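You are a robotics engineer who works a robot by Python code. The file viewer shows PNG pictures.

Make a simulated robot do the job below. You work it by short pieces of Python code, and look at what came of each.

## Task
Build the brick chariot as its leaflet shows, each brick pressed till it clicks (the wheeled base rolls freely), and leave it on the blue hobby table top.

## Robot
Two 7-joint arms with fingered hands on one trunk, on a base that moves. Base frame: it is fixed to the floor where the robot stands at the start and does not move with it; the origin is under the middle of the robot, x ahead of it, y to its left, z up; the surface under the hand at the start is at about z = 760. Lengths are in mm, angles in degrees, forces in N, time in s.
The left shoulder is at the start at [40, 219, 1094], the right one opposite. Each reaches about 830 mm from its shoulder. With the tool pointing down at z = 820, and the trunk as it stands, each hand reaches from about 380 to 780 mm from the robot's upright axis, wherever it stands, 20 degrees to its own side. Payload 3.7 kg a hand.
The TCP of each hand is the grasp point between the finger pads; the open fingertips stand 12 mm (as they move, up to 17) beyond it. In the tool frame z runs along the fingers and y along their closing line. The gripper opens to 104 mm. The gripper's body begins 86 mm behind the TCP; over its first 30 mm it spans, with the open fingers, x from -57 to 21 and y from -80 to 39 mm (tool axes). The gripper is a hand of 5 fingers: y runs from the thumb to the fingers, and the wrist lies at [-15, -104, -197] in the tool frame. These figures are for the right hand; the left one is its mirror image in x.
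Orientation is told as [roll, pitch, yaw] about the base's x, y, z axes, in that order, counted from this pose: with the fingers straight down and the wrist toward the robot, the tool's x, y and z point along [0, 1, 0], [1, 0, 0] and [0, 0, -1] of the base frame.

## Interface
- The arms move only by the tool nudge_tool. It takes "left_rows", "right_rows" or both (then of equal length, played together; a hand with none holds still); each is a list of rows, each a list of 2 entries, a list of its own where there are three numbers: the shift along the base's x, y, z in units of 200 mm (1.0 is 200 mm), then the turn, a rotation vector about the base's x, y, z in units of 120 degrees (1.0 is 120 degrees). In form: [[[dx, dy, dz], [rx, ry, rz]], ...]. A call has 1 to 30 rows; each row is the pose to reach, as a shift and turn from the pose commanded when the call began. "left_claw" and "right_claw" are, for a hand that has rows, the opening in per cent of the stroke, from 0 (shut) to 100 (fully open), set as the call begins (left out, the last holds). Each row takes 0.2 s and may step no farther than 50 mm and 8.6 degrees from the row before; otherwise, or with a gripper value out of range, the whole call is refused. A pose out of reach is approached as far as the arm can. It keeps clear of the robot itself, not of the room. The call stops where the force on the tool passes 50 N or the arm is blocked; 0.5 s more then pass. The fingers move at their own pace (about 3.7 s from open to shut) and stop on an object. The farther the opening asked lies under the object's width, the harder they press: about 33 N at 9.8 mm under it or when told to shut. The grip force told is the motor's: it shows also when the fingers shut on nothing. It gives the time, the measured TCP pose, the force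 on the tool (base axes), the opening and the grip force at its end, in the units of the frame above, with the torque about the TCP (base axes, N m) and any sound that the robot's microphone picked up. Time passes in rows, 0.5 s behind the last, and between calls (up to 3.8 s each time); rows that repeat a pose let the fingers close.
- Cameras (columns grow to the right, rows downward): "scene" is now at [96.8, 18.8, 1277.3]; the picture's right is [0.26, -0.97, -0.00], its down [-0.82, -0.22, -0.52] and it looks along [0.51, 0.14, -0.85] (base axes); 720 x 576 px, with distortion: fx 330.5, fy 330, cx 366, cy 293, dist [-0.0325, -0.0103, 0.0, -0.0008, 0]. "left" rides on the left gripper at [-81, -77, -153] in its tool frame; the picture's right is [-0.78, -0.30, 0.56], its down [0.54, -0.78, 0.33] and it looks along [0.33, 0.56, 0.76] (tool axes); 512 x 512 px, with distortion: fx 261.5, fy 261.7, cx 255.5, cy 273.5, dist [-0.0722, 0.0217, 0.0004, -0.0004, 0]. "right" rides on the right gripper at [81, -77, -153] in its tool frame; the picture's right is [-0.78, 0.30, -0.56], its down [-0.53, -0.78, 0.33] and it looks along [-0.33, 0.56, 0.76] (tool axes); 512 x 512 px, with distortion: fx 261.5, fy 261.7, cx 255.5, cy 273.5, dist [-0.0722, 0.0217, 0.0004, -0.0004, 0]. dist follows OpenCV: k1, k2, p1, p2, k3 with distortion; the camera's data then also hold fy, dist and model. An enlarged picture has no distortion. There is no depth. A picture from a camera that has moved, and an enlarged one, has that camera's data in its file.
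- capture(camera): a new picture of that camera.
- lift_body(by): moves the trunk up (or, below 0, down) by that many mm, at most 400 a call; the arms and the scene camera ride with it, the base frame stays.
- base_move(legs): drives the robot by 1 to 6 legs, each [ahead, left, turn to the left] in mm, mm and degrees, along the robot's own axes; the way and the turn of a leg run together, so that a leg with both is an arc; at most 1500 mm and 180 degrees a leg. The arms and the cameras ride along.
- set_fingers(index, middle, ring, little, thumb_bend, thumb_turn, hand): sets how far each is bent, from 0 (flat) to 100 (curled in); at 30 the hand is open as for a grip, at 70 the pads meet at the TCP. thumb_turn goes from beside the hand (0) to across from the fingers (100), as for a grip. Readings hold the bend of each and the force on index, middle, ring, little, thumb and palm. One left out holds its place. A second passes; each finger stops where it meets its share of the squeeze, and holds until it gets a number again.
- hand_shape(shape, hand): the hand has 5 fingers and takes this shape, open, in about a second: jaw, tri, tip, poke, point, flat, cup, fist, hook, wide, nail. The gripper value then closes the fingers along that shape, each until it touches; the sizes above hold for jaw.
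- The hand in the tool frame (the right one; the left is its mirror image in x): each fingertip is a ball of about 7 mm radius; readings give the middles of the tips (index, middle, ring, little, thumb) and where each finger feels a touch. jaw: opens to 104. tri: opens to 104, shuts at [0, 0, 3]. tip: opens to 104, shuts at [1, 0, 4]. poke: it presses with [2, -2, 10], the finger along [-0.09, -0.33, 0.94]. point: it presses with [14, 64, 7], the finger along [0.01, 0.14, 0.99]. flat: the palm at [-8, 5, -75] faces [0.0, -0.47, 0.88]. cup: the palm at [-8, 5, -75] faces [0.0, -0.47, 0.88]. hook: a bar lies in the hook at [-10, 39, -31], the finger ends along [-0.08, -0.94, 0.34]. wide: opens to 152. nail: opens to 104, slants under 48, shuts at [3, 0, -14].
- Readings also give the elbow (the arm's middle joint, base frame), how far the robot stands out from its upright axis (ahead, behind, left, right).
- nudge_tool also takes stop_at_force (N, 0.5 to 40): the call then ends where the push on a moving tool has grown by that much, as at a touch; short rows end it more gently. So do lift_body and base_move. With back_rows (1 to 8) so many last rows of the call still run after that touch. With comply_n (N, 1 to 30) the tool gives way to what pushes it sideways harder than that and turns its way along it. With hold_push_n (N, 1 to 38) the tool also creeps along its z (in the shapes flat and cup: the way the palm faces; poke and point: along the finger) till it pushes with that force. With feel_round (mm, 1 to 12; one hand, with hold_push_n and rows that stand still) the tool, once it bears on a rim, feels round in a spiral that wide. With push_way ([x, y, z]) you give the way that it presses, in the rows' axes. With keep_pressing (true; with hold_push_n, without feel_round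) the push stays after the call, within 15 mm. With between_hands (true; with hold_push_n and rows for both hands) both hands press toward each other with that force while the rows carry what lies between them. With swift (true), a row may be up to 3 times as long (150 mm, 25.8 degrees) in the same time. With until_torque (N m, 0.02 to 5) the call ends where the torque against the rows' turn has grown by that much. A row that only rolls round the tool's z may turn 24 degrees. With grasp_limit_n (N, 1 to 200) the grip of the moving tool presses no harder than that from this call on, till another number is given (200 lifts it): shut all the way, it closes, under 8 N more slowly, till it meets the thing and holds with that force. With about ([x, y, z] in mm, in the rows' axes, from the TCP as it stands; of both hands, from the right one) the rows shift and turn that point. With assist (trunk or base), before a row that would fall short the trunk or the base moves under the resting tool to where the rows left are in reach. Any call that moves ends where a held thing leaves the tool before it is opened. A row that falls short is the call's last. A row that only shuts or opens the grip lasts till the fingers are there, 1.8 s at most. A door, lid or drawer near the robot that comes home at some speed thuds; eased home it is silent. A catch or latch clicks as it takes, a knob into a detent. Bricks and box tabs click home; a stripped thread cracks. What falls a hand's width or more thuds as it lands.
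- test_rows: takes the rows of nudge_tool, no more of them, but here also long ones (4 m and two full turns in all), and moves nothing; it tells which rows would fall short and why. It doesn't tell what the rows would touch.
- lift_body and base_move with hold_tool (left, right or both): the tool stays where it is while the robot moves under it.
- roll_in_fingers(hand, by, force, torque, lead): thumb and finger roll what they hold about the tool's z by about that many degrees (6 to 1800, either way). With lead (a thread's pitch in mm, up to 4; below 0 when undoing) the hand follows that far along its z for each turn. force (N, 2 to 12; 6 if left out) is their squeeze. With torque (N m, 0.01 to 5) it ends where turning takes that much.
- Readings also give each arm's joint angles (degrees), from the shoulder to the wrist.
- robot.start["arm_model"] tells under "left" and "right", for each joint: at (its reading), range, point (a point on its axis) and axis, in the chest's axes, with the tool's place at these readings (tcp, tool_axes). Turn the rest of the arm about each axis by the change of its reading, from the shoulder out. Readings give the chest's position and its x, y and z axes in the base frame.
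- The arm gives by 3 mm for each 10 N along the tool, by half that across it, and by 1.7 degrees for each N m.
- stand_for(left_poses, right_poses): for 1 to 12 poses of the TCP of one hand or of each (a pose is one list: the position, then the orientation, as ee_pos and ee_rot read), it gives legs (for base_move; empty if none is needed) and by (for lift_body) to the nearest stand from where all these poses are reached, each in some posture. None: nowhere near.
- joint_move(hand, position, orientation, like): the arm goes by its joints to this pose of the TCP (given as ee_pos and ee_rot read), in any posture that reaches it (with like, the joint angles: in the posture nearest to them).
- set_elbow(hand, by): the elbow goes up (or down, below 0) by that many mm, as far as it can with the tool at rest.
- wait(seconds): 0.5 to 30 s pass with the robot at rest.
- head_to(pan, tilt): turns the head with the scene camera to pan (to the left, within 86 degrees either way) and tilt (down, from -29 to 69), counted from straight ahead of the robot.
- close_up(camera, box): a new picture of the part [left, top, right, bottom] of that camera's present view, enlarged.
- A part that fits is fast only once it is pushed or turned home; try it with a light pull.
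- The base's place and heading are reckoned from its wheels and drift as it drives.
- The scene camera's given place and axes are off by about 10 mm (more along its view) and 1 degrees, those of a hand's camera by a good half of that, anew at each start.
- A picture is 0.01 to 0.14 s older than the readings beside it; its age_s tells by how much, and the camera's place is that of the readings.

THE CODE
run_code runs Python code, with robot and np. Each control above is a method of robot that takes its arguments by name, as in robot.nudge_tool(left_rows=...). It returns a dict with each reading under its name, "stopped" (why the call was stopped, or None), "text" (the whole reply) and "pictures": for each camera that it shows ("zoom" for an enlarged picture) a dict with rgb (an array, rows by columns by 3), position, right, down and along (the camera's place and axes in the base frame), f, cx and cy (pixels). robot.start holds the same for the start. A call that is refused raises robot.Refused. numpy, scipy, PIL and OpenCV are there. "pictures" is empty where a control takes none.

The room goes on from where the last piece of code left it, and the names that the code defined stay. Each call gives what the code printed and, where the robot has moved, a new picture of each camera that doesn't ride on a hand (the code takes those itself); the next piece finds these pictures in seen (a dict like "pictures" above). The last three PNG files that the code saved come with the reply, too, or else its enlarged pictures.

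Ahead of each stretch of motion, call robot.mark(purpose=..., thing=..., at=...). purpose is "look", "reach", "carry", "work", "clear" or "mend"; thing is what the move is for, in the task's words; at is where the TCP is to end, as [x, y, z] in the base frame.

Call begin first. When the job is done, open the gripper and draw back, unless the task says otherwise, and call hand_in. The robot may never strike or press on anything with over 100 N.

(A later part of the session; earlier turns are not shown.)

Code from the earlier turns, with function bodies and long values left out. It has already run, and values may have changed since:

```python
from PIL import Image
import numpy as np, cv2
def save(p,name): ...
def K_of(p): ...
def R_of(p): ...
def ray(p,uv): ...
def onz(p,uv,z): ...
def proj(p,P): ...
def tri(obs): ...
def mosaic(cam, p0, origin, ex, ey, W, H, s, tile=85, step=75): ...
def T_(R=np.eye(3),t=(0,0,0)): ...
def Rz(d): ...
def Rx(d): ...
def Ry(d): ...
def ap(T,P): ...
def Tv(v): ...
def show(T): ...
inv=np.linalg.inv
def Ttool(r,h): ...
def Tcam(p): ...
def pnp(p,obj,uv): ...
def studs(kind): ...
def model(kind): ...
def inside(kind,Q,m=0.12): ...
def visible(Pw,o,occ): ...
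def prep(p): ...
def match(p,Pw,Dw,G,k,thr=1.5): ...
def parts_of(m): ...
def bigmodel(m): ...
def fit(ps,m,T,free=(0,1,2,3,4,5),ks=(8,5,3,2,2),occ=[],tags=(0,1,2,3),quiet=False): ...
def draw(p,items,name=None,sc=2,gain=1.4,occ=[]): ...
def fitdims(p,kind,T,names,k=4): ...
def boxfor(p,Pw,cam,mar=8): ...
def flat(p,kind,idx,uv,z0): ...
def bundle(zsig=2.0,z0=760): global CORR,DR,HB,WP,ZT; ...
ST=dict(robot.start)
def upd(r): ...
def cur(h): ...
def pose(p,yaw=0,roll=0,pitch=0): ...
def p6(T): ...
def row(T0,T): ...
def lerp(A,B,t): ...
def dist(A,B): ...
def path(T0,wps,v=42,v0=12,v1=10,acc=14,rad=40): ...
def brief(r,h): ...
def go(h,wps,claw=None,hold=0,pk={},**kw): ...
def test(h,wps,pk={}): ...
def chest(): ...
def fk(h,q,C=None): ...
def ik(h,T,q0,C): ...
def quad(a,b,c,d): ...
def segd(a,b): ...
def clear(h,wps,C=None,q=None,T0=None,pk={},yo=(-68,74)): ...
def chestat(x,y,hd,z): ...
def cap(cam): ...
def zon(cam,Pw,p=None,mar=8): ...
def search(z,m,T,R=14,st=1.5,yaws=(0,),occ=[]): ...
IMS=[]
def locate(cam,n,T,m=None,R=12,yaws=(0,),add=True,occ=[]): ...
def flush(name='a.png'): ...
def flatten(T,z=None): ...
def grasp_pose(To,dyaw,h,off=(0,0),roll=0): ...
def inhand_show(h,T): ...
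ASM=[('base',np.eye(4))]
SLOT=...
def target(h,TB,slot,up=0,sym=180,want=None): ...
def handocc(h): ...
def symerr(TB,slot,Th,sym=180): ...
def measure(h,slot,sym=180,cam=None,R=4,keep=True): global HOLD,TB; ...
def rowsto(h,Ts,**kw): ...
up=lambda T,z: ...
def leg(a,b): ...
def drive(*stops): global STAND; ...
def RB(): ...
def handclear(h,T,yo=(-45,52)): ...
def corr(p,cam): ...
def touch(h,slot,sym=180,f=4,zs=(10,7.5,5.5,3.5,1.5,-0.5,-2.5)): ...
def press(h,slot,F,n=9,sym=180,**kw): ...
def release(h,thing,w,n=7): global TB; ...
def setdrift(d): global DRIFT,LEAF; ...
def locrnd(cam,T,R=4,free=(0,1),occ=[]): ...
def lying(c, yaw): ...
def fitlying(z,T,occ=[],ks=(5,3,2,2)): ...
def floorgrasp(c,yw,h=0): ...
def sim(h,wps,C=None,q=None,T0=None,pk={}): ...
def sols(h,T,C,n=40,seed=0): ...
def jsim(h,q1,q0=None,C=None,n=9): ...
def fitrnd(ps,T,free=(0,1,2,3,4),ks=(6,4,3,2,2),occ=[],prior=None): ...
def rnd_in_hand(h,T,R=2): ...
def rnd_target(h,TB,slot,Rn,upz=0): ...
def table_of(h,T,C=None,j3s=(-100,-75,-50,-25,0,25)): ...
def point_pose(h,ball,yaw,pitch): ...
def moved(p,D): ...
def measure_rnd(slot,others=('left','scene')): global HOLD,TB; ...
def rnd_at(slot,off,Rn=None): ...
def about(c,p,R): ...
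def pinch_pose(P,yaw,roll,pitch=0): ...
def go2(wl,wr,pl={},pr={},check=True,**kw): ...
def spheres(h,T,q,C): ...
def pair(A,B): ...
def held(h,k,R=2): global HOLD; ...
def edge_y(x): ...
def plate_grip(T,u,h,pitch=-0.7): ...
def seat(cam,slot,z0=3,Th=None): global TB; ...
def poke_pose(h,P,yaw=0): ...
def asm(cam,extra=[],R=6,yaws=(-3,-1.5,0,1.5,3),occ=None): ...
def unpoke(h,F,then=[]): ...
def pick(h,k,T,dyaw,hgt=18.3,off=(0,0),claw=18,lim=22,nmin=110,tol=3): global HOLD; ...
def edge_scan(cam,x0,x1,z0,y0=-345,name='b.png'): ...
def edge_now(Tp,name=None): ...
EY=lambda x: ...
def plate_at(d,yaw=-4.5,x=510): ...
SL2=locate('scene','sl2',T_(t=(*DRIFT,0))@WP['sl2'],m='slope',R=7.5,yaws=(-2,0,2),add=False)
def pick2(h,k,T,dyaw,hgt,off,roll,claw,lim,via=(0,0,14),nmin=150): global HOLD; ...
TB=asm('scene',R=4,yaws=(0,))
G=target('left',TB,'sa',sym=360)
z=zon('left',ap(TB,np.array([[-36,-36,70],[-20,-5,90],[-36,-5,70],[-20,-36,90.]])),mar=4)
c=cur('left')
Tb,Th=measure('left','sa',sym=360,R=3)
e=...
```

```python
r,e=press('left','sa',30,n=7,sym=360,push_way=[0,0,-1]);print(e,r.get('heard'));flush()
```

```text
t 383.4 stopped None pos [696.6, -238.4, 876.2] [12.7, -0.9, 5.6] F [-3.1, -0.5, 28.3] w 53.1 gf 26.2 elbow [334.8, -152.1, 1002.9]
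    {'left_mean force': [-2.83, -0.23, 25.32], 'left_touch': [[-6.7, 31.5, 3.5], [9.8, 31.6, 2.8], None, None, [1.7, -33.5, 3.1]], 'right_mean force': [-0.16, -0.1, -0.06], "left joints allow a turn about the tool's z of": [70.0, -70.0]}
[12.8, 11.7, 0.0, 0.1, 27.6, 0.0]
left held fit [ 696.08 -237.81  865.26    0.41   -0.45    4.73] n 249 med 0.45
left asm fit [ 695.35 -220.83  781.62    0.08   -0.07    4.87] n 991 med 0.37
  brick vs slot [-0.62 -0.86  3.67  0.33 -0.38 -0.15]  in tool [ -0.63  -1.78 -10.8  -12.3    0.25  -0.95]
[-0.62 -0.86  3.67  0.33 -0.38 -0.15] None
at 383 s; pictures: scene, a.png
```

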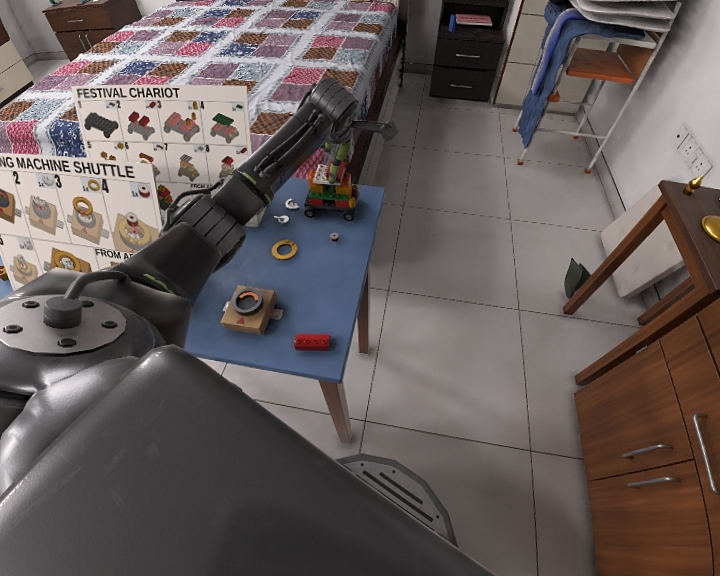

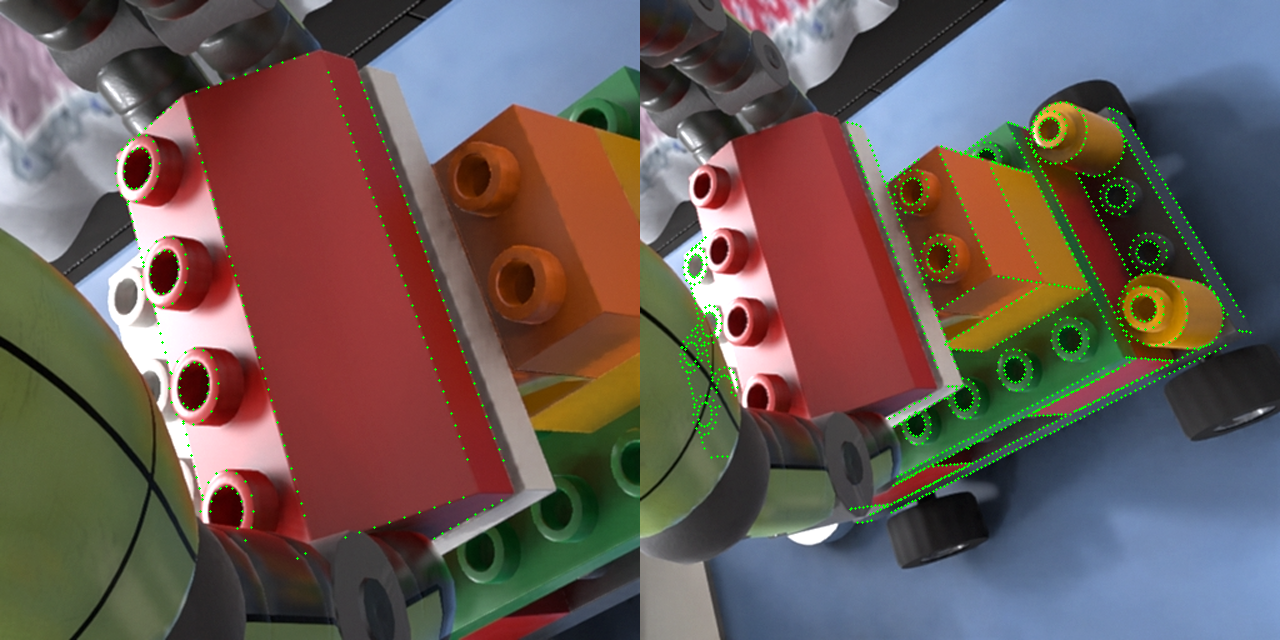

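```python
c=cur('left')
robot.mark(purpose='mend',thing='red slope brick',at=(c[:3,3]+[0,0,4]).tolist())
r=rowsto('left',[c]*7,hold_push_n=1,push_way=[0,0,-1])
Tb,Th=measure('left','sa',sym=360,R=3);IMS.clear()
G=target('left',TB,'sa',sym=360);c=cur('left')
r=rowsto('left',[up(c,2.5),up(G,6.5)])
Tb,Th=measure('left','sa',sym=360,R=3);flush()
```

```text
t 385.2 stopped None pos [695.9, -234.6, 879.1] [12.9, 0.3, 5.4] F [0.7, -0.3, 1.1] w 52.9 gf 25.5 elbow [334.4, -153.0, 1008.9]
    {'left_mean force': [-0.86, -0.03, 7.7], 'left_touch': [[-8.0, 30.4, 3.8], [8.2, 30.8, 3.4], None, None, [1.2, -31.8, 2.6]], 'right_mean force': [-0.09, -0.04, 0.15], "left joints allow a turn about the tool's z of": [70.0, -70.0]}
left held fit [ 695.59 -234.7   866.46    0.09    0.35    4.66] n 245 med 0.44
left asm fit [ 695.19 -217.75  782.55    0.05    0.03    4.9 ] n 1010 med 0.36
  brick vs slot [-1.09 -0.84  3.92  0.03  0.32 -0.24]  in tool [ -0.25  -2.89 -12.31 -12.81  -0.12  -0.73]
t 386.0 stopped None pos [694.8, -234.7, 880.0] [13.1, -0.1, 5.4] F [0.1, 0.1, 0.5] w 51.6 gf 26.1 elbow [334.5, -151.3, 1004.7]
    {'left_touch': [[-8.1, 31.2, 3.3], [9.2, 31.5, 3.3], None, None, [1.0, -32.0, 3.0]], "left joints allow a turn about the tool's z of": [70.0, -70.0]}
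left held fit [ 695.03 -234.72  867.29    0.16    0.3     4.61] n 245 med 0.36
left asm fit [ 693.32 -218.27  781.91    0.19   -0.02    4.89] n 996 med 0.37
  brick vs slot [ 0.33 -0.25  5.44 -0.03  0.32 -0.28]  in tool [  0.21  -2.92 -12.37 -12.94   0.21  -0.86]
at 386 s; pictures: scene, a.png
```

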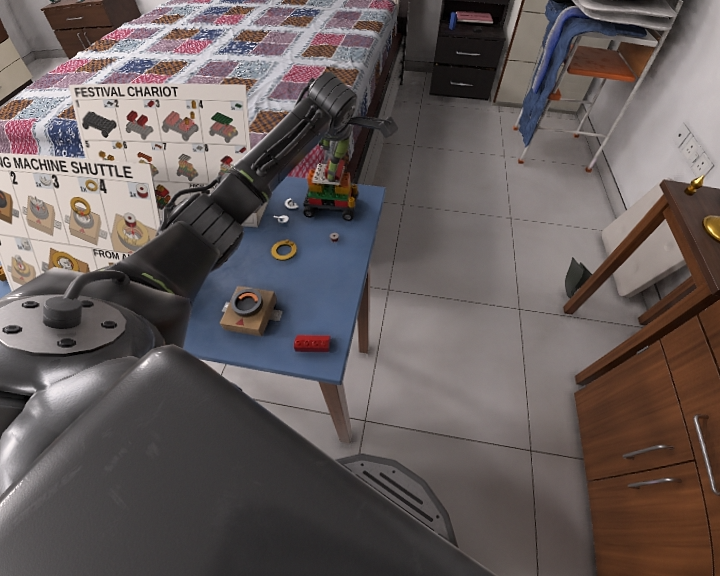

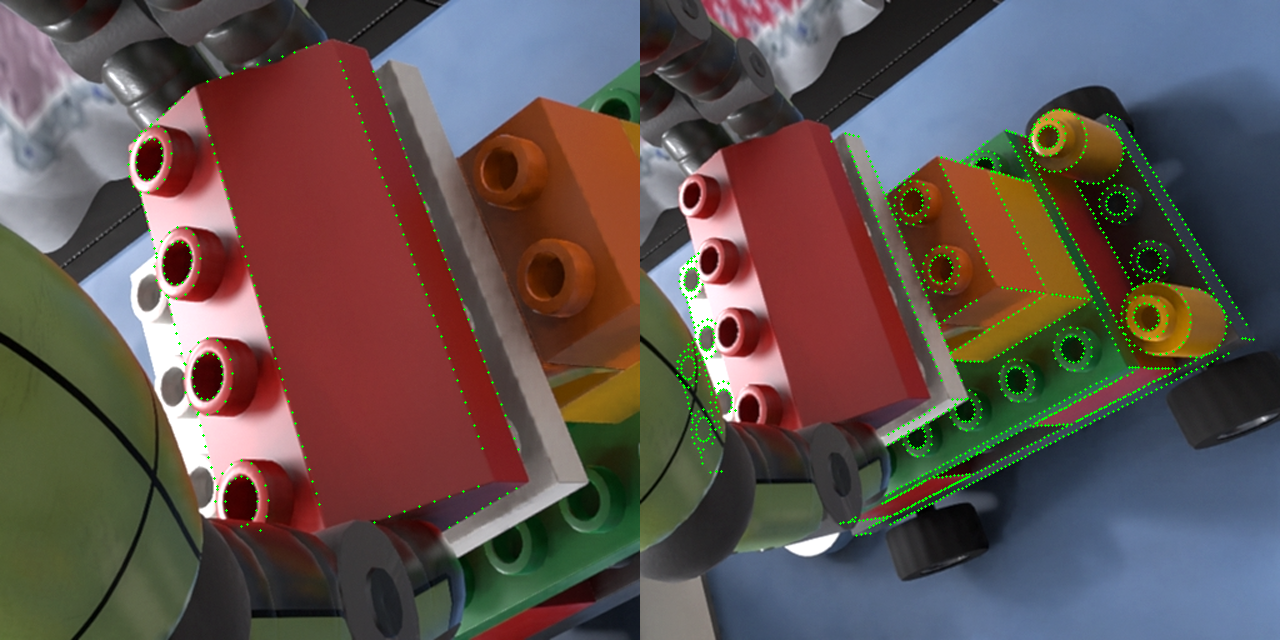

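```python
e=touch('left','sa',sym=360,zs=(4.3,3,1.5,0,-1.5),f=3.5);print(e);flush()
```

```text
t 387.7 stopped stopped in row 5 (left hand): the force on the tool changed by as much as was asked; the commanded pose now lies on the row's line, as far along as the tool got pos [695.8, -233.6, 878.2] [13.1, -0.5, 6.0] F [-1.6, 0.2, -0.2] w 51.4 gf 26.0 elbow [334.4, -152.4, 1007.5]
    {'left_touch': [[-8.0, 32.1, 3.8], [8.8, 31.5, 3.0], None, None, [1.0, -31.9, 3.5]], "left joints allow a turn about the tool's z of": [70.0, -70.0], 'stopped in row 5 (left hand)': "the force on the tool changed by as much as was asked; the commanded pose now lies on the row's line, as far along as the tool got"}
left held fit [ 696.11 -233.6   865.69   -0.11   -0.05    4.98] n 244 med 0.38
left asm fit [ 694.18 -217.85  782.76    0.07    0.07    5.13] n 1008 med 0.38
  brick vs slot [ 0.41  0.25  2.95 -0.18 -0.12 -0.15]  in tool [  0.2   -2.86 -12.18 -13.21   0.21  -1.09]
[ 0.41  0.25  2.95 -0.18 -0.12 -0.15]
at 388 s; pictures: scene, a.png
```

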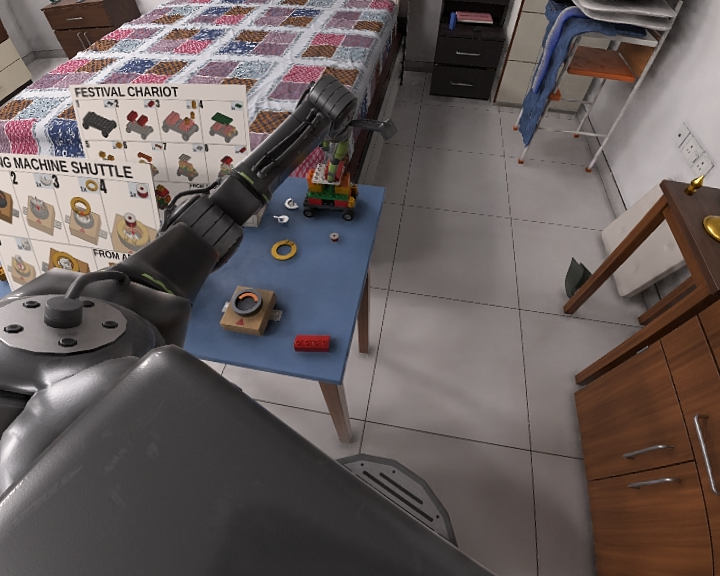

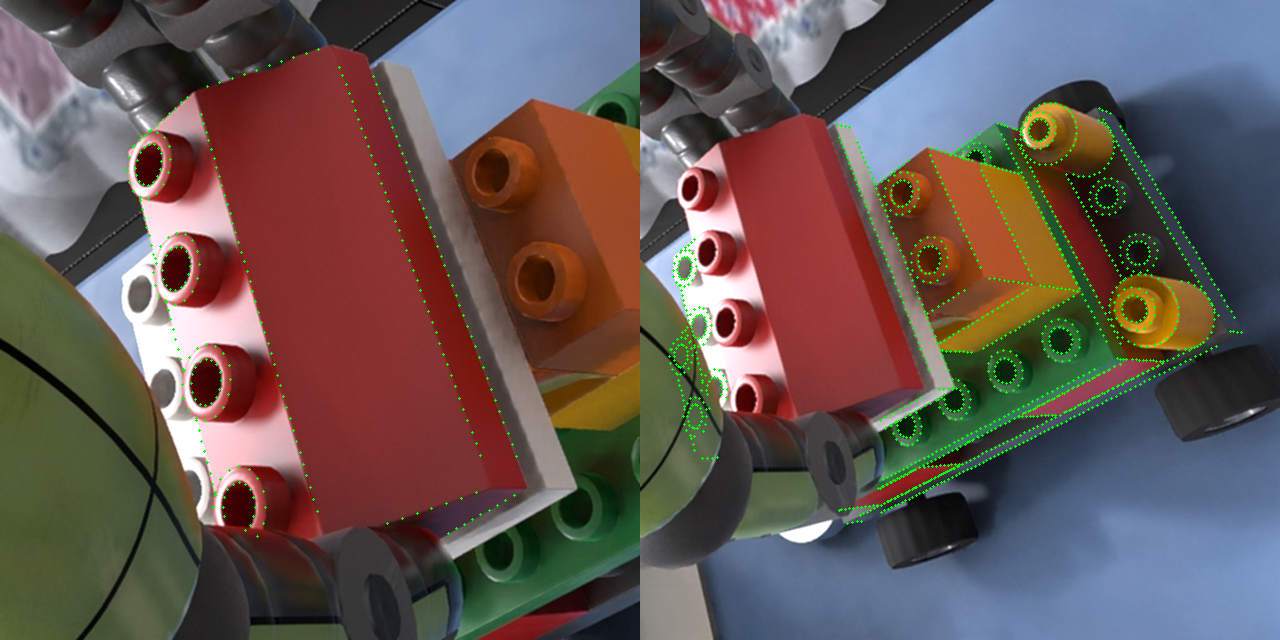

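```python
robot.mark(purpose='work',thing='red slope brick',at=target('left',TB,'sa',sym=360)[:3,3].tolist())
r,e=press('left','sa',30,n=9,sym=360,push_way=[0,0,-1]);print(e,r.get('heard'));flush()
```

```text
t 390.1 stopped None pos [698.3, -235.8, 863.9] [13.0, -1.2, 6.0] F [-1.0, 1.2, 14.5] w 51.4 gf 26.2 elbow [331.7, -154.7, 1001.1]
    {'left_mean force': [-2.43, -0.12, 20.57], 'left_touch': [[-8.3, 31.5, 2.7], [9.5, 31.2, 2.9], None, None, [3.5, -32.0, 2.0]], 'right_mean force': [0.08, 0.16, -0.07], "left joints allow a turn about the tool's z of": [70.0, -70.0], 'heard': 'click'}
[11.2, 12.7, 0.0, 0.1, 24.7, 0.1]
left held fit [ 698.11 -233.25  852.83   -0.79   -2.36    3.59] n 87 med 0.31
left asm fit [ 696.48 -217.82  781.59    0.46    0.46    4.9 ] n 496 med 0.53
  brick vs slot [-0.27  1.06 -8.63 -1.24 -2.84 -1.29]  in tool [ -0.15  -0.   -11.36 -13.83  -1.68  -2.09]
[-0.27  1.06 -8.63 -1.24 -2.84 -1.29] click
at 391 s; pictures: scene, a.png
```

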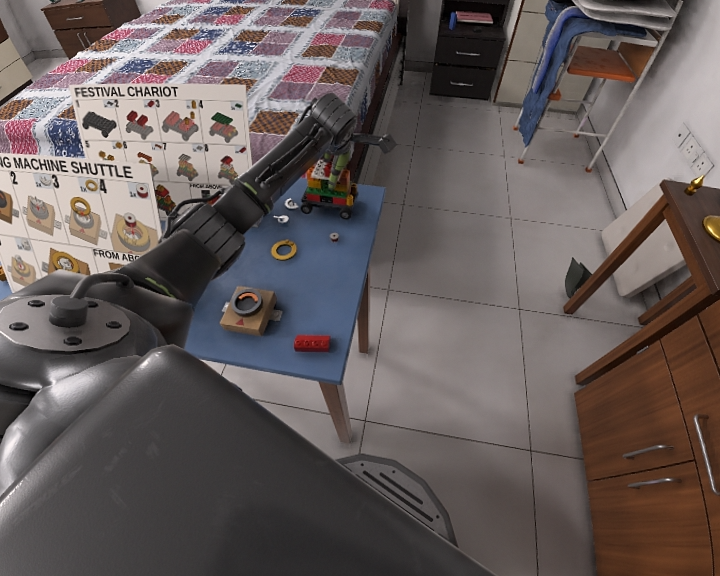

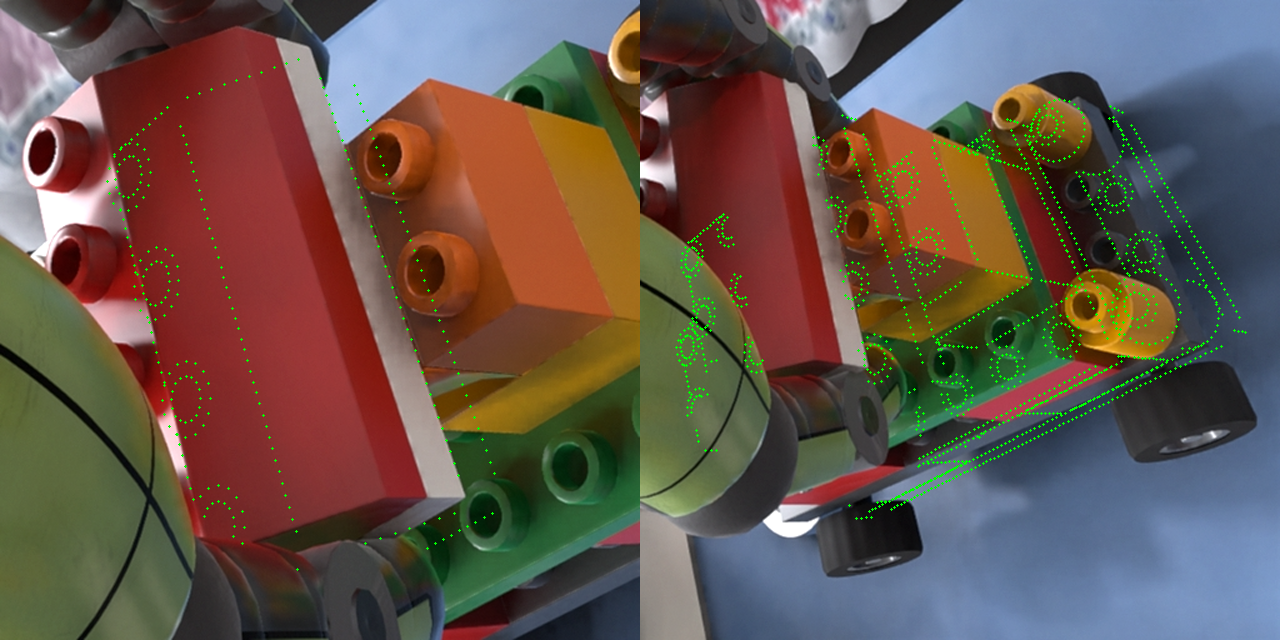

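```python
ASM.append(SLOT['sa'])
Ts=locate('scene','asm',flatten(TB,782.6),m=ASM,R=10,yaws=(-2,0,2),add=False,occ=handocc('left'))
Tl=locate('left','asm',Ts,m=ASM,R=6,yaws=(-2,0,2),add=False,occ=handocc('left'))
print(ap(inv(Tl)@cur('left'),np.array(ST['left_fingertips'])).round(1));flush()
r=robot.test_rows(left_rows=[[[0,0,0],[0,0,0]]]);print(r['text']);print(ap(cur('left'),np.array(ST['left_fingertips'])).round(1))
```

```text
scene asm fit [ 694.08 -217.93  788.94   -0.57    3.22    1.66] n 1444 med 0.31
left asm fit [ 698.66 -212.43  788.41    0.3     3.35    2.27] n 670 med 0.55
[[ 29.7 -27.6  72.6]
 [ 28.4 -12.3  77.4]
 [-15.9 -13.5 143.7]
 [-19.2  -3.5 151.7]
 [-43.2 -21.6  71.2]]
every row is in reach
left fingertips at the last pose, as now bent (base frame): [[727.0, -238.0, 845.0], [723.0, -222.0, 848.0], [691.0, -224.0, 919.0], [688.0, -213.0, 927.0], [667.0, -233.0, 848.0]]
[[ 733.6 -239.   859. ]
 [ 732.  -223.9  864. ]
 [ 691.8 -227.   932.7]
 [ 688.6 -217.2  940.9]
 [ 660.6 -236.   861.9]]
at 392 s; pictures: scene, a.png
```

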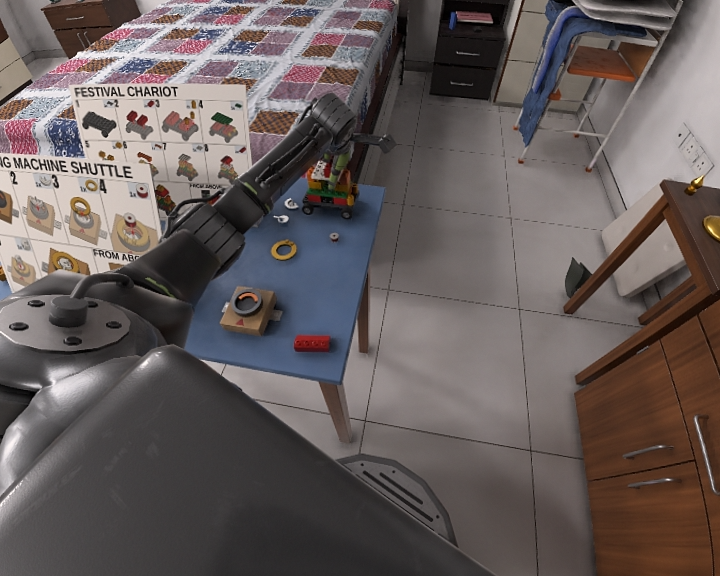

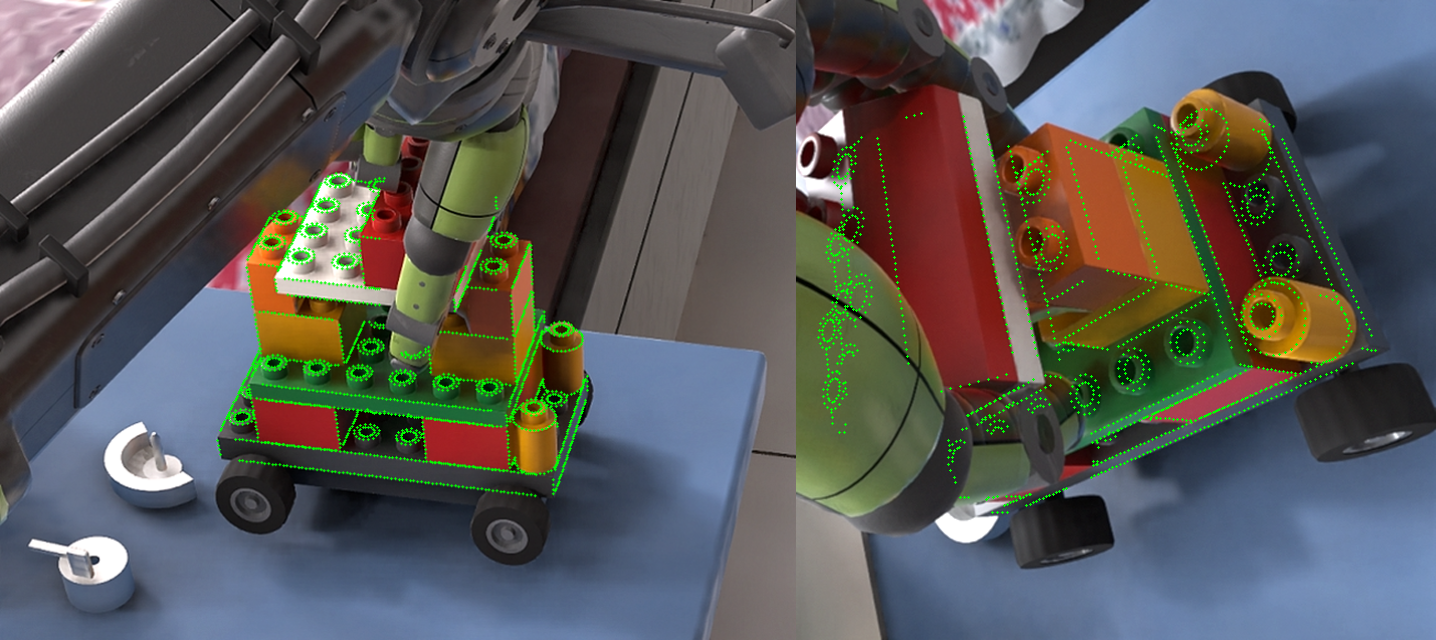

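```python
r=upd(robot.wait(seconds=0.5));brief(r,'left');print(ST['left_finger forces'],ST['left_fingertips'])
Ts=locate('scene','asm',Ts,m=ASM[:-1],R=4,yaws=(-1,0,1),add=False,occ=handocc('left'))
best=None
z=zon('left',ap(Ts,bigmodel(ASM)[0]))
ray_=Ts[:3,3]-np.array(cap('scene')['position']);ray_/=np.linalg.norm(ray_)
for s_ in (-8,-4,0,4,8):
    T=search(z,ASM,T_(t=ray_*s_)@Ts,R=3,yaws=(0,),occ=handocc('left'),st=0.75);T=fit(z,ASM,T,ks=(10,8,5,3,2,2),tags=(0,1,2),occ=handocc('left'))
    n=len(fit.M[0][2])
    if best is None or n>best[0]: best=(n,T)
Tl=best[1];IMS.append(cv2.resize(draw(z,[(ASM,Tl)],sc=1.25,gain=1.2,occ=handocc('left')),(640,640)))
print(ap(inv(Tl)@cur('left'),np.array(ST['left_fingertips'])).round(1));flush()
print('wheel bottoms',ap(Tl,np.array([[a*42,b*49.5,-22.6] for a in (-1,1) for b in (-1,1)])).round(1))
```

```text
t 392.9 stopped None pos [696.3, -232.3, 850.1] [12.9, -0.5, 5.9] F [-0.3, -0.5, -0.9] w 44.9 gf 5.8 elbow [330.5, -152.5, 998.6]
    {'left_mean force': [0.33, -0.13, -1.61], 'left_touch': [[-9.3, 33.2, -14.2], [8.7, 34.6, -8.0], [22.0, 17.2, -32.2], None, [2.4, -29.8, -13.9]], 'right_mean force': [-0.1, -0.24, 0.3]}
[5.0, 1.5, 0.4, 0.0, 5.3, 0.0] [[-8.6, 30.1, 4.0], [8.0, 28.5, 3.6], [25.0, -5.4, -64.5], [36.1, -5.6, -68.8], [3.0, -29.7, 2.8]]
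scene asm fit [ 693.54 -219.16  788.85   -1.36    3.2     1.7 ] n 1360 med 0.29
fit [ 693.35 -218.58  788.51   -1.29    3.2     1.7 ] n 939 med 0.42
fit [ 693.35 -218.58  788.51   -1.29    3.2     1.7 ] n 939 med 0.43
fit [ 693.35 -218.58  788.51   -1.29    3.2     1.7 ] n 939 med 0.42
fit [ 693.35 -218.58  788.51   -1.29    3.2     1.7 ] n 939 med 0.42
fit [ 693.35 -218.58  788.51   -1.3     3.2     1.7 ] n 939 med 0.42
[[ 30.  -20.4  57.4]
 [ 26.9  -4.5  61.6]
 [-11.4  -7.2 129.4]
 [-12.8   2.4 136.3]
 [-30.6 -13.7  57.4]]
wheel bottoms [[ 651.7 -269.8  769.4]
 [ 648.7 -170.9  767.2]
 [ 735.6 -267.3  764.7]
 [ 732.5 -168.4  762.5]]
at 393 s; pictures: scene, a.png
```

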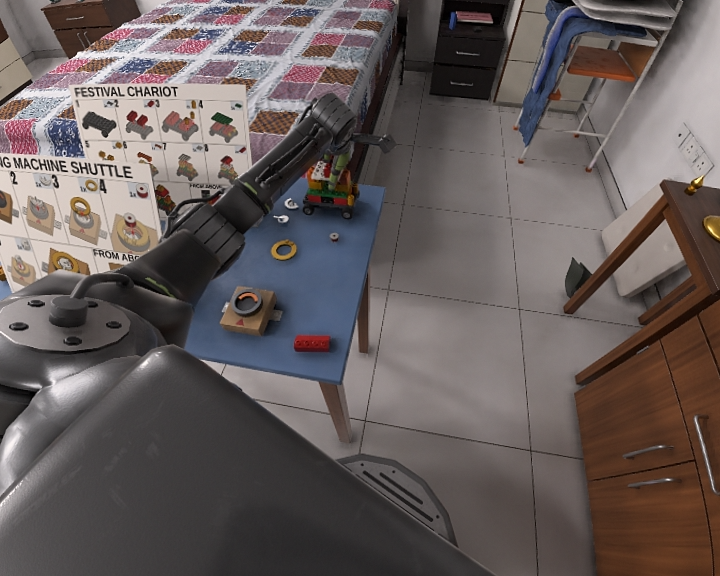

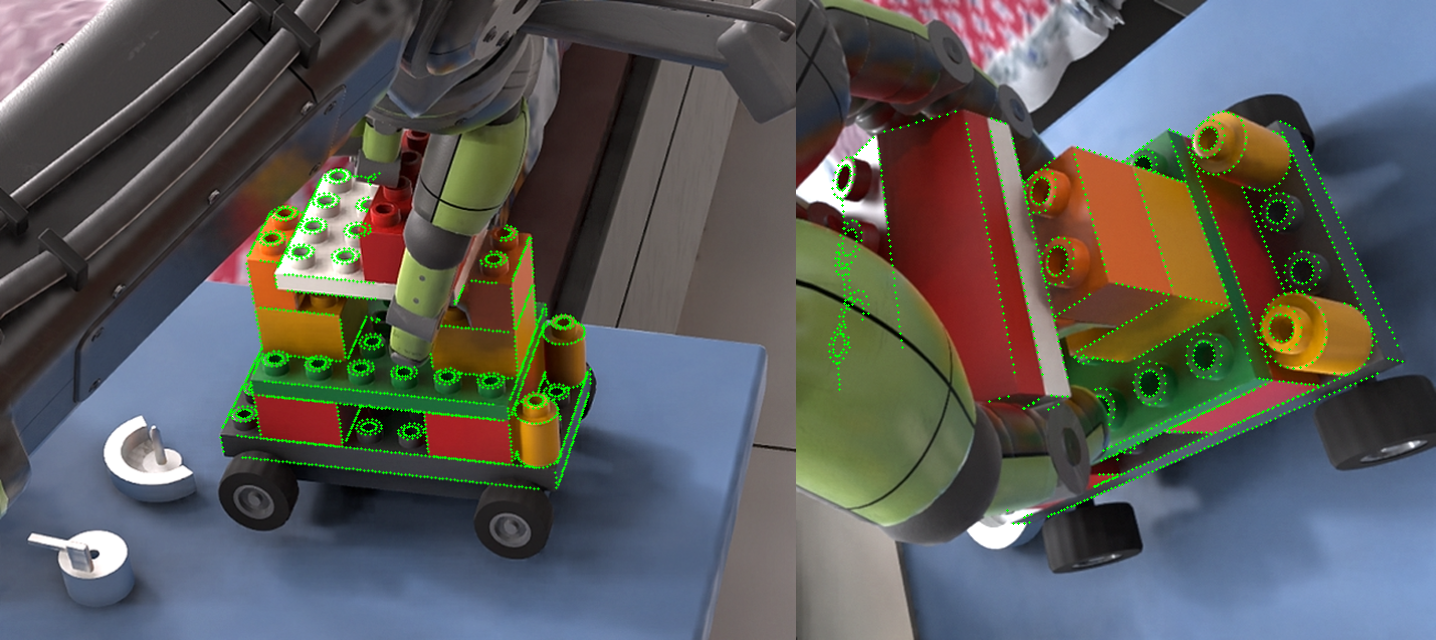

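```python
c=cur('left');Gd=flatten(Tl,781.8)@inv(Tl)@c
robot.mark(purpose='mend',thing='chariot',at=Gd[:3,3].tolist())
r=go('left',[Gd],pk=dict(v=4,v0=3,v1=2,acc=1))
Tl=locate('left','asm',flatten(Tl,782.4),m=ASM,R=3,add=False,occ=handocc('left'));IMS.clear()
assert Tl[2,3]<785.5 and abs(show(Tl)[4])<2
robot.mark(purpose='clear',thing='chariot',at=(cur('left')[:3,3]+[0,0,70]).tolist())
r=go('left',[],claw=78,hold=1)
TB=locate('left','asm',flatten(Tl,782.4),m=ASM,R=4,yaws=(-1.5,0,1.5),add=False,occ=handocc('left'))
Ts=asm('scene',R=4,yaws=(0,))
print(ap(inv(TB)@cur('left'),np.array(ST['left_fingertips'])).round(1),ST['left_finger forces']);flush()
```

```text
t 394.8 stopped None pos [692.8, -234.6, 843.7] [13.7, -3.5, 5.8] F [0.6, -0.8, -0.8] w 44.7 gf 5.8 elbow [321.1, -150.8, 986.6]
    {'left_touch': [[-8.9, 31.9, -13.7], [9.9, 35.0, -7.7], [25.5, 8.8, -38.8], None, [1.8, -30.5, -14.6]], "left joints allow a turn about the tool's z of": [80.0, -70.0]}
left asm fit [ 692.62 -219.35  782.7     0.13    0.35    1.89] n 923 med 0.41
t 396.4 stopped None pos [692.9, -235.1, 843.8] [13.9, -3.4, 5.8] F [0.1, 0.2, -0.5] w 79.3 gf 0.0 elbow [323.3, -148.9, 987.2]
    {'left_mean force': [-0.07, -0.03, -0.07], 'right_mean force': [0.03, -0.16, 0.18], "left joints allow a turn about the tool's z of": [80.0, -70.0]}
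left asm fit [ 692.73 -223.33  782.4     0.22   -0.01    1.73] n 1027 med 0.43
scene asm fit [ 693.03 -223.56  782.6    -0.01    0.05    1.8 ] n 1245 med 0.32
[[ 46.4 -16.5  58.2]
 [ 45.8   0.4  62.2]
 [-11.3  -1.2 121.1]
 [-12.8   8.1 132.4]
 [-47.2 -14.4  55.8]] [0.0, 0.0, 0.0, 0.0, 0.1, 0.1]
at 396 s; pictures: scene, a.png
```

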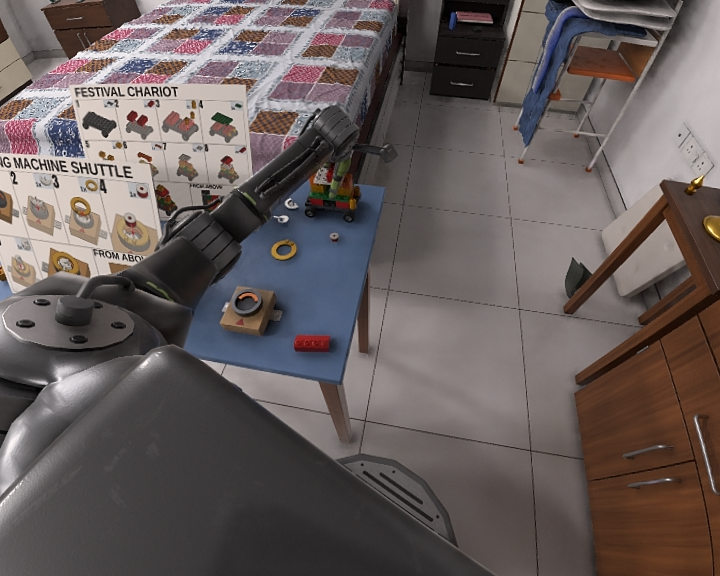

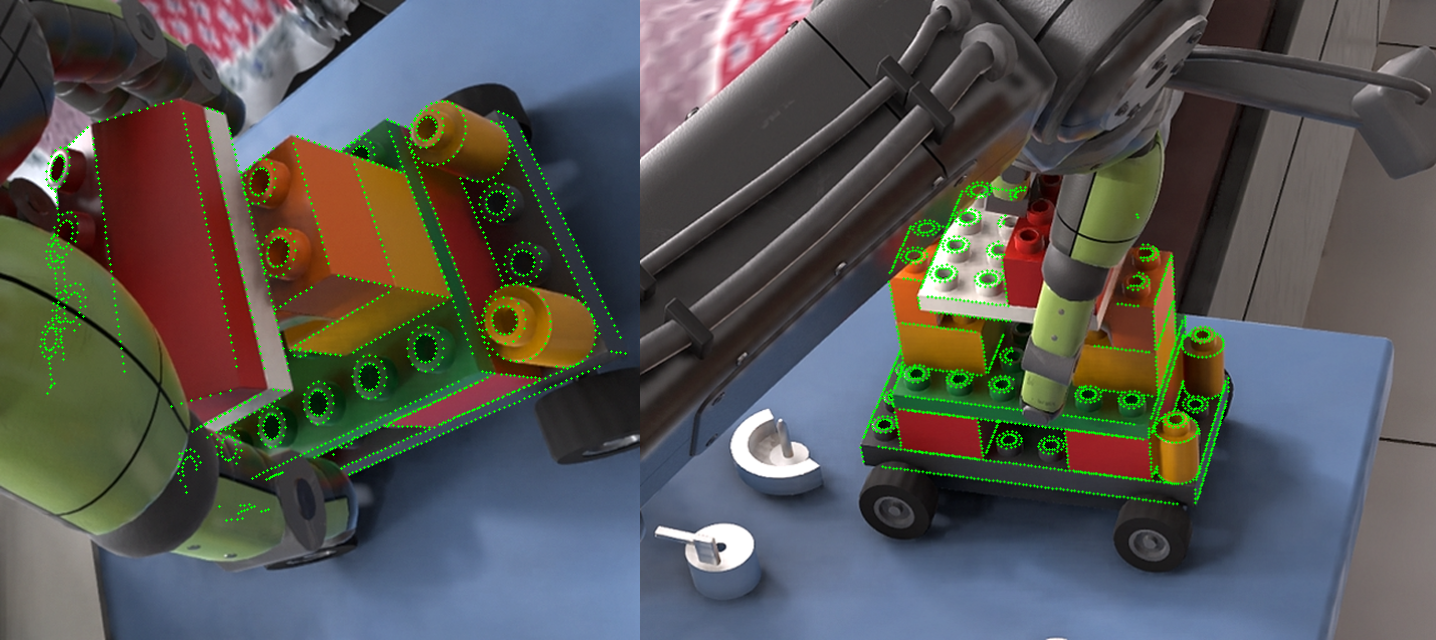

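```python
SL2=flatten(locate('scene','sl2',SL2,m='slope',R=5,add=False),760);IMS.clear()
G=grasp_pose(SL2,-180,13.8,(0,-0.6),roll=-7);c=cur('left')
wps=[T_(t=(0,-6,82))@c,pose((560,-270,915),-25,6),pose((G[0,3]+15,G[1,3],850),-76,-7),up(G,34)]
pk=dict(v=42,v0=9,v1=7,acc=9,rad=28)
r=test('left',wps,pk);assert 'every row is in reach' in r['text'];clear('left',wps+[G],yo=(-62,68));r=test('left',wps+[G],pk);assert 'every row is in reach' in r['text']
robot.mark(purpose='reach',thing='red slope brick',at=G[:3,3].tolist())
r=go('left',wps,pk=pk)
T_sl=locate('left','sl2',SL2,m='slope',R=5,add=False,occ=handocc('left'))
TB=asm('scene',R=6,yaws=(-1,0,1));flush()
```

```text
scene sl2 fit [ 315.14 -287.    760.62   -0.15    0.28  100.97] n 304 med 0.20
19 rows: every row is in reach
left fingertips at the last pose, as now bent (base frame): [[315.0, -333.0, 805.0], [332.0, -330.0, 803.0], [345.0, -273.0, 860.0], [358.0, -271.0, 866.0], [307.0, -240.0, 804.0]]
{'fing': 161, 'thumb': 166, 'body': 132, 'cam': 227, 'upper': 82, 'fore': 100, 'ik': 0} q [-28.  51.  11. 122.  79. -68. -44.] elbow [ 96.  -5. 974.] wrist [ 334. -177.  968.]
19 rows: every row is in reach
left fingertips at the last pose, as now bent (base frame): [[315.0, -333.0, 771.0], [332.0, -330.0, 769.0], [345.0, -273.0, 826.0], [358.0, -271.0, 832.0], [307.0, -240.0, 770.0]]
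t 400.6 stopped None pos [316.4, -286.3, 808.6] [-6.9, -0.4, -79.1] F [-0.1, 0.1, 0.8] w 79.5 gf 0.1 elbow [107.8, 13.3, 1005.4]
    {"left joints allow a turn about the tool's z of": [190.0, -50.0]}
left sl2 fit [ 315.29 -285.36  760.12   -0.33   -0.09  100.95] n 297 med 0.16
scene asm fit [ 692.73 -223.82  782.85    0.05    0.03    1.85] n 1794 med 0.28
at 401 s; pictures: scene, a.png
```

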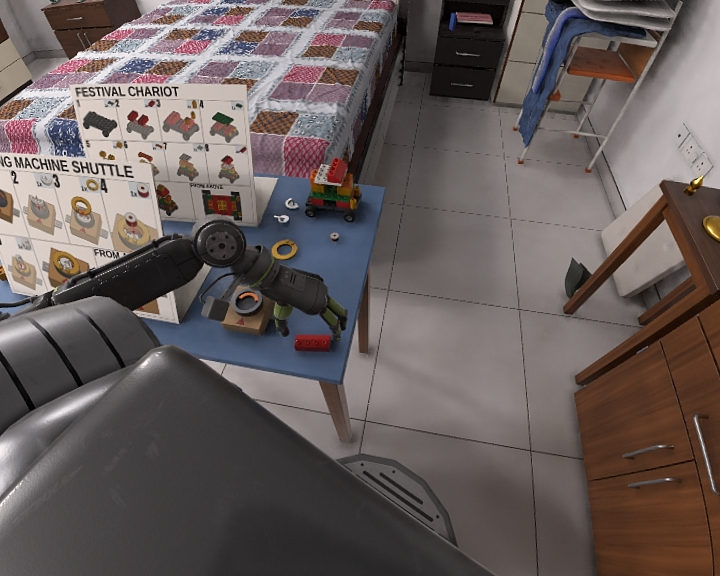

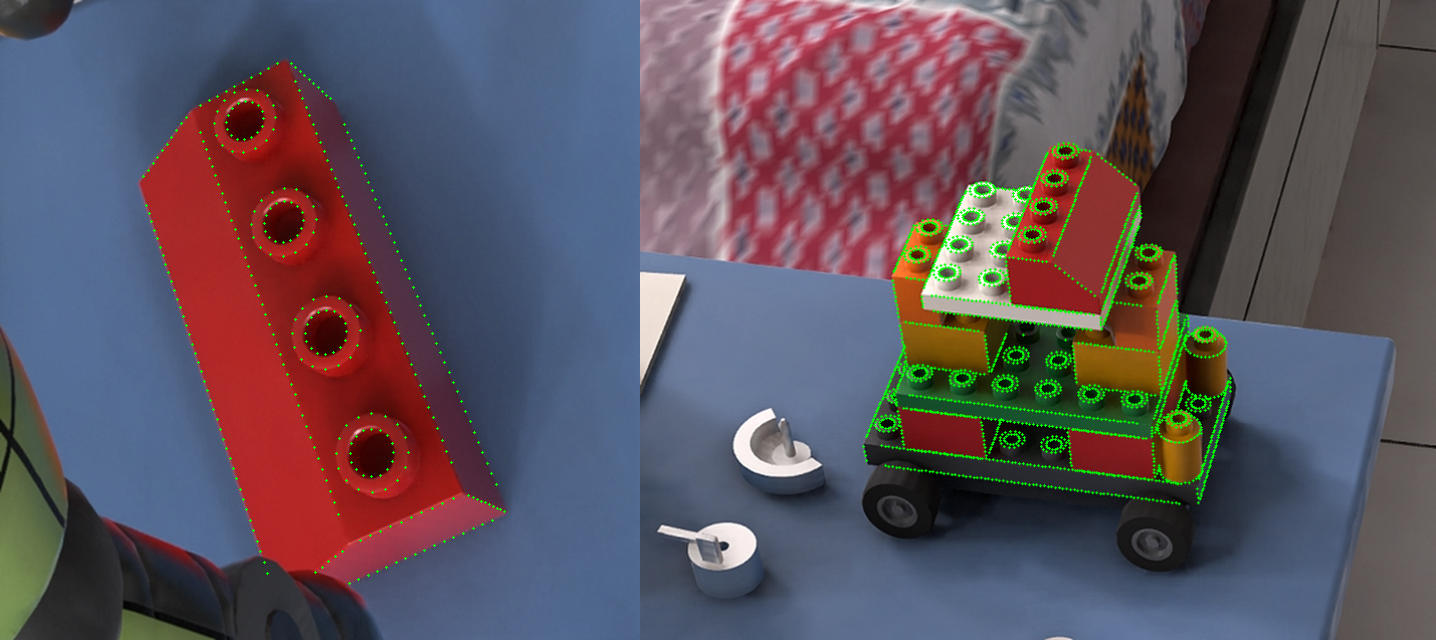

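```python
pick2('left','slope',T_sl,-180,13.9,(0,-0.6),-7,38,35);flush()
```

```text
t 401.8 stopped None pos [315.7, -285.9, 774.6] [-7.1, 0.1, -79.0] F [0.3, -0.4, -0.5] w 79.5 gf 0.1 elbow [104.7, 7.7, 992.7]
    {"left joints allow a turn about the tool's z of": [180.0, -140.0]}
left part fit [ 315.   -286.25  760.07   -0.19   -0.1   101.16] n 303 med 0.22
to go [-0.11 -0.23 -0.63] [0.0, 0.1, 0.0, 0.1, 0.0, 0.1]
t 404.1 stopped None pos [315.9, -285.9, 774.3] [-7.1, 0.1, -79.1] F [0.2, 0.0, 1.7] w 48.5 gf 32.8 elbow [105.5, 7.2, 993.0]
    {'left_mean force': [-0.17, 0.02, 0.0], 'left_touch': [[-8.4, 30.9, 4.5], [7.5, 30.7, 3.9], None, None, [0.1, -33.4, 3.3]], 'right_mean force': [-0.02, 0.0, 0.02], "left joints allow a turn about the tool's z of": [180.0, -140.0]}
left held fit [ 315.22 -284.96  759.96   -0.19   -0.1   101.29] n 282 med 0.17
   in tool [  -1.03    1.29  -14.29   -7.29    0.05 -179.61] [16.1, 16.5, 0.0, 0.0, 33.0, 0.0]
[[-35.7   7.7  11. ]
 [-35.3  -8.4   9.7]
 [ 35.9  -0.5  11.4]]
at 404 s; pictures: scene, a.png
```

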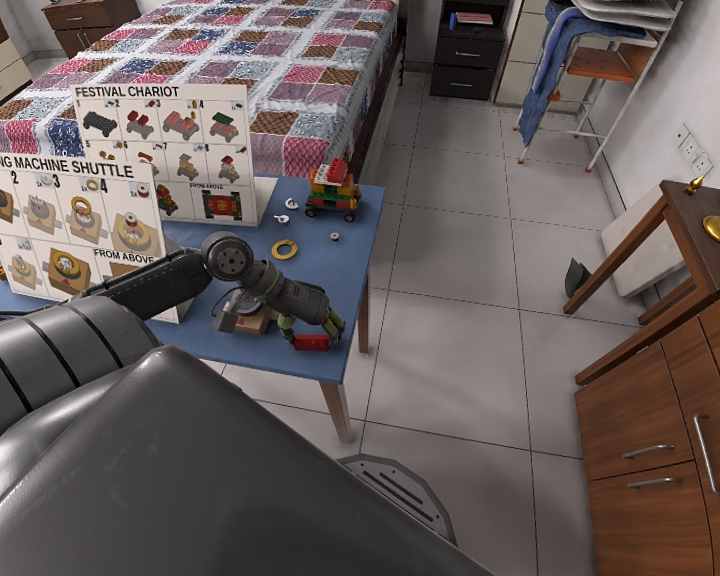

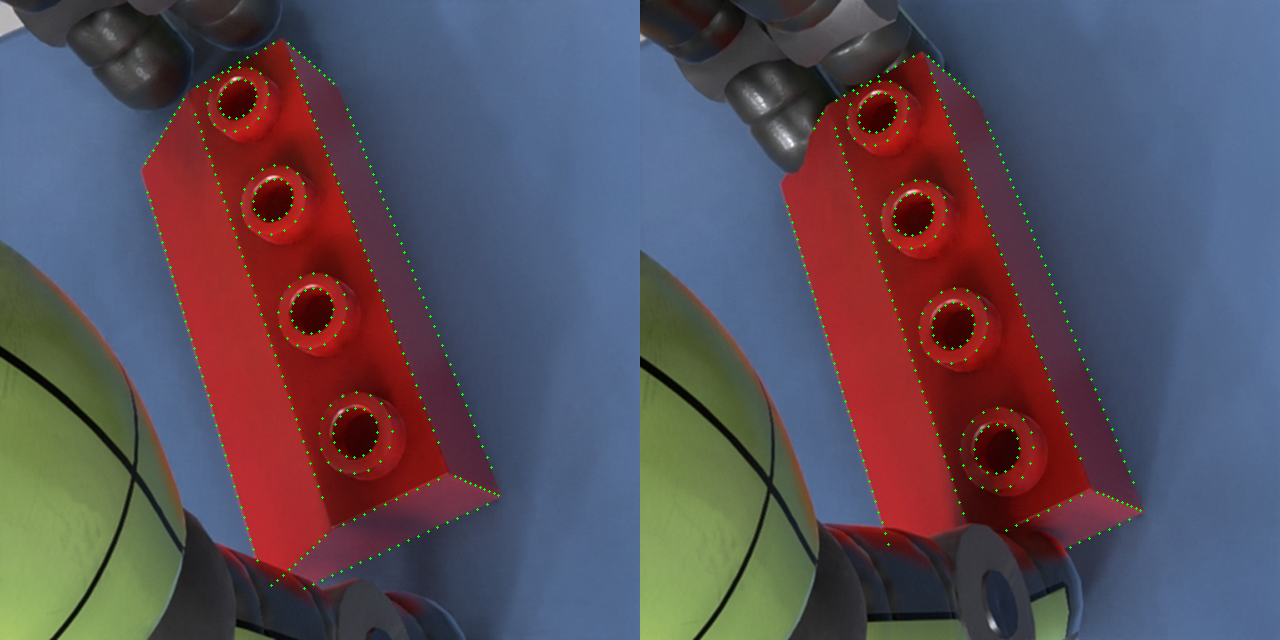

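```python
c=cur('left');G=target('left',TB,'sb',sym=360);print(p6(G))
wps=[T_(t=(3,0,70))@c,pose((540,-235,915),-25,-7),T_(t=(0,5,48))@G,T_(t=(0,4.5,14))@G]
pk=dict(v=42,v0=9,v1=6,acc=8,rad=30)
r=test('left',wps,pk);assert 'every row is in reach' in r['text'];clear('left',wps,yo=(-62,68))
robot.mark(purpose='carry',thing='red slope brick',at=G[:3,3].tolist())
r=go('left',wps,pk=pk)
Tb,Th=measure('left','sb',sym=360,R=5);flush()
```

```text
[693.2741934536416, -207.35065099683536, 877.2084580855537, -7.232495572496779, 0.02824912954877129, 1.461675153772217]
18 rows: every row is in reach
left fingertips at the last pose, as now bent (base frame): [[728.0, -210.0, 887.0], [728.0, -194.0, 885.0], [687.0, -170.0, 952.0], [686.0, -157.0, 956.0], [656.0, -204.0, 887.0]]
{'fing': 120, 'thumb': 127, 'body': 80, 'cam': 217, 'upper': 82, 'fore': 70, 'ik': 0} q [ 43.  49. -18.  70.  44. -69.  20.] elbow [ 311. -100. 1014.] wrist [ 588. -166. 1085.]
t 408.6 stopped None pos [692.5, -201.4, 890.3] [-7.2, 0.0, 1.4] F [-0.1, 0.0, -0.1] w 47.9 gf 33.4 elbow [307.7, -92.8, 1020.6]
    {'left_touch': [[-9.1, 31.2, 3.3], [9.2, 30.8, 4.0], None, None, [0.1, -33.2, 2.6]], "left joints allow a turn about the tool's z of": [60.0, -90.0]}
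left held fit [ 691.63 -201.79  875.62   -0.54    0.15 -177.59] n 281 med 0.36
left asm fit [ 693.39 -222.86  782.61    0.12    0.03    1.65] n 1114 med 0.33
  brick vs slot [ 1.2  -5.32 12.97 -0.42  0.18  0.76]  in tool [  -0.88    1.48  -14.61   -7.74    0.28 -179.02]
at 409 s; pictures: scene, a.png
```

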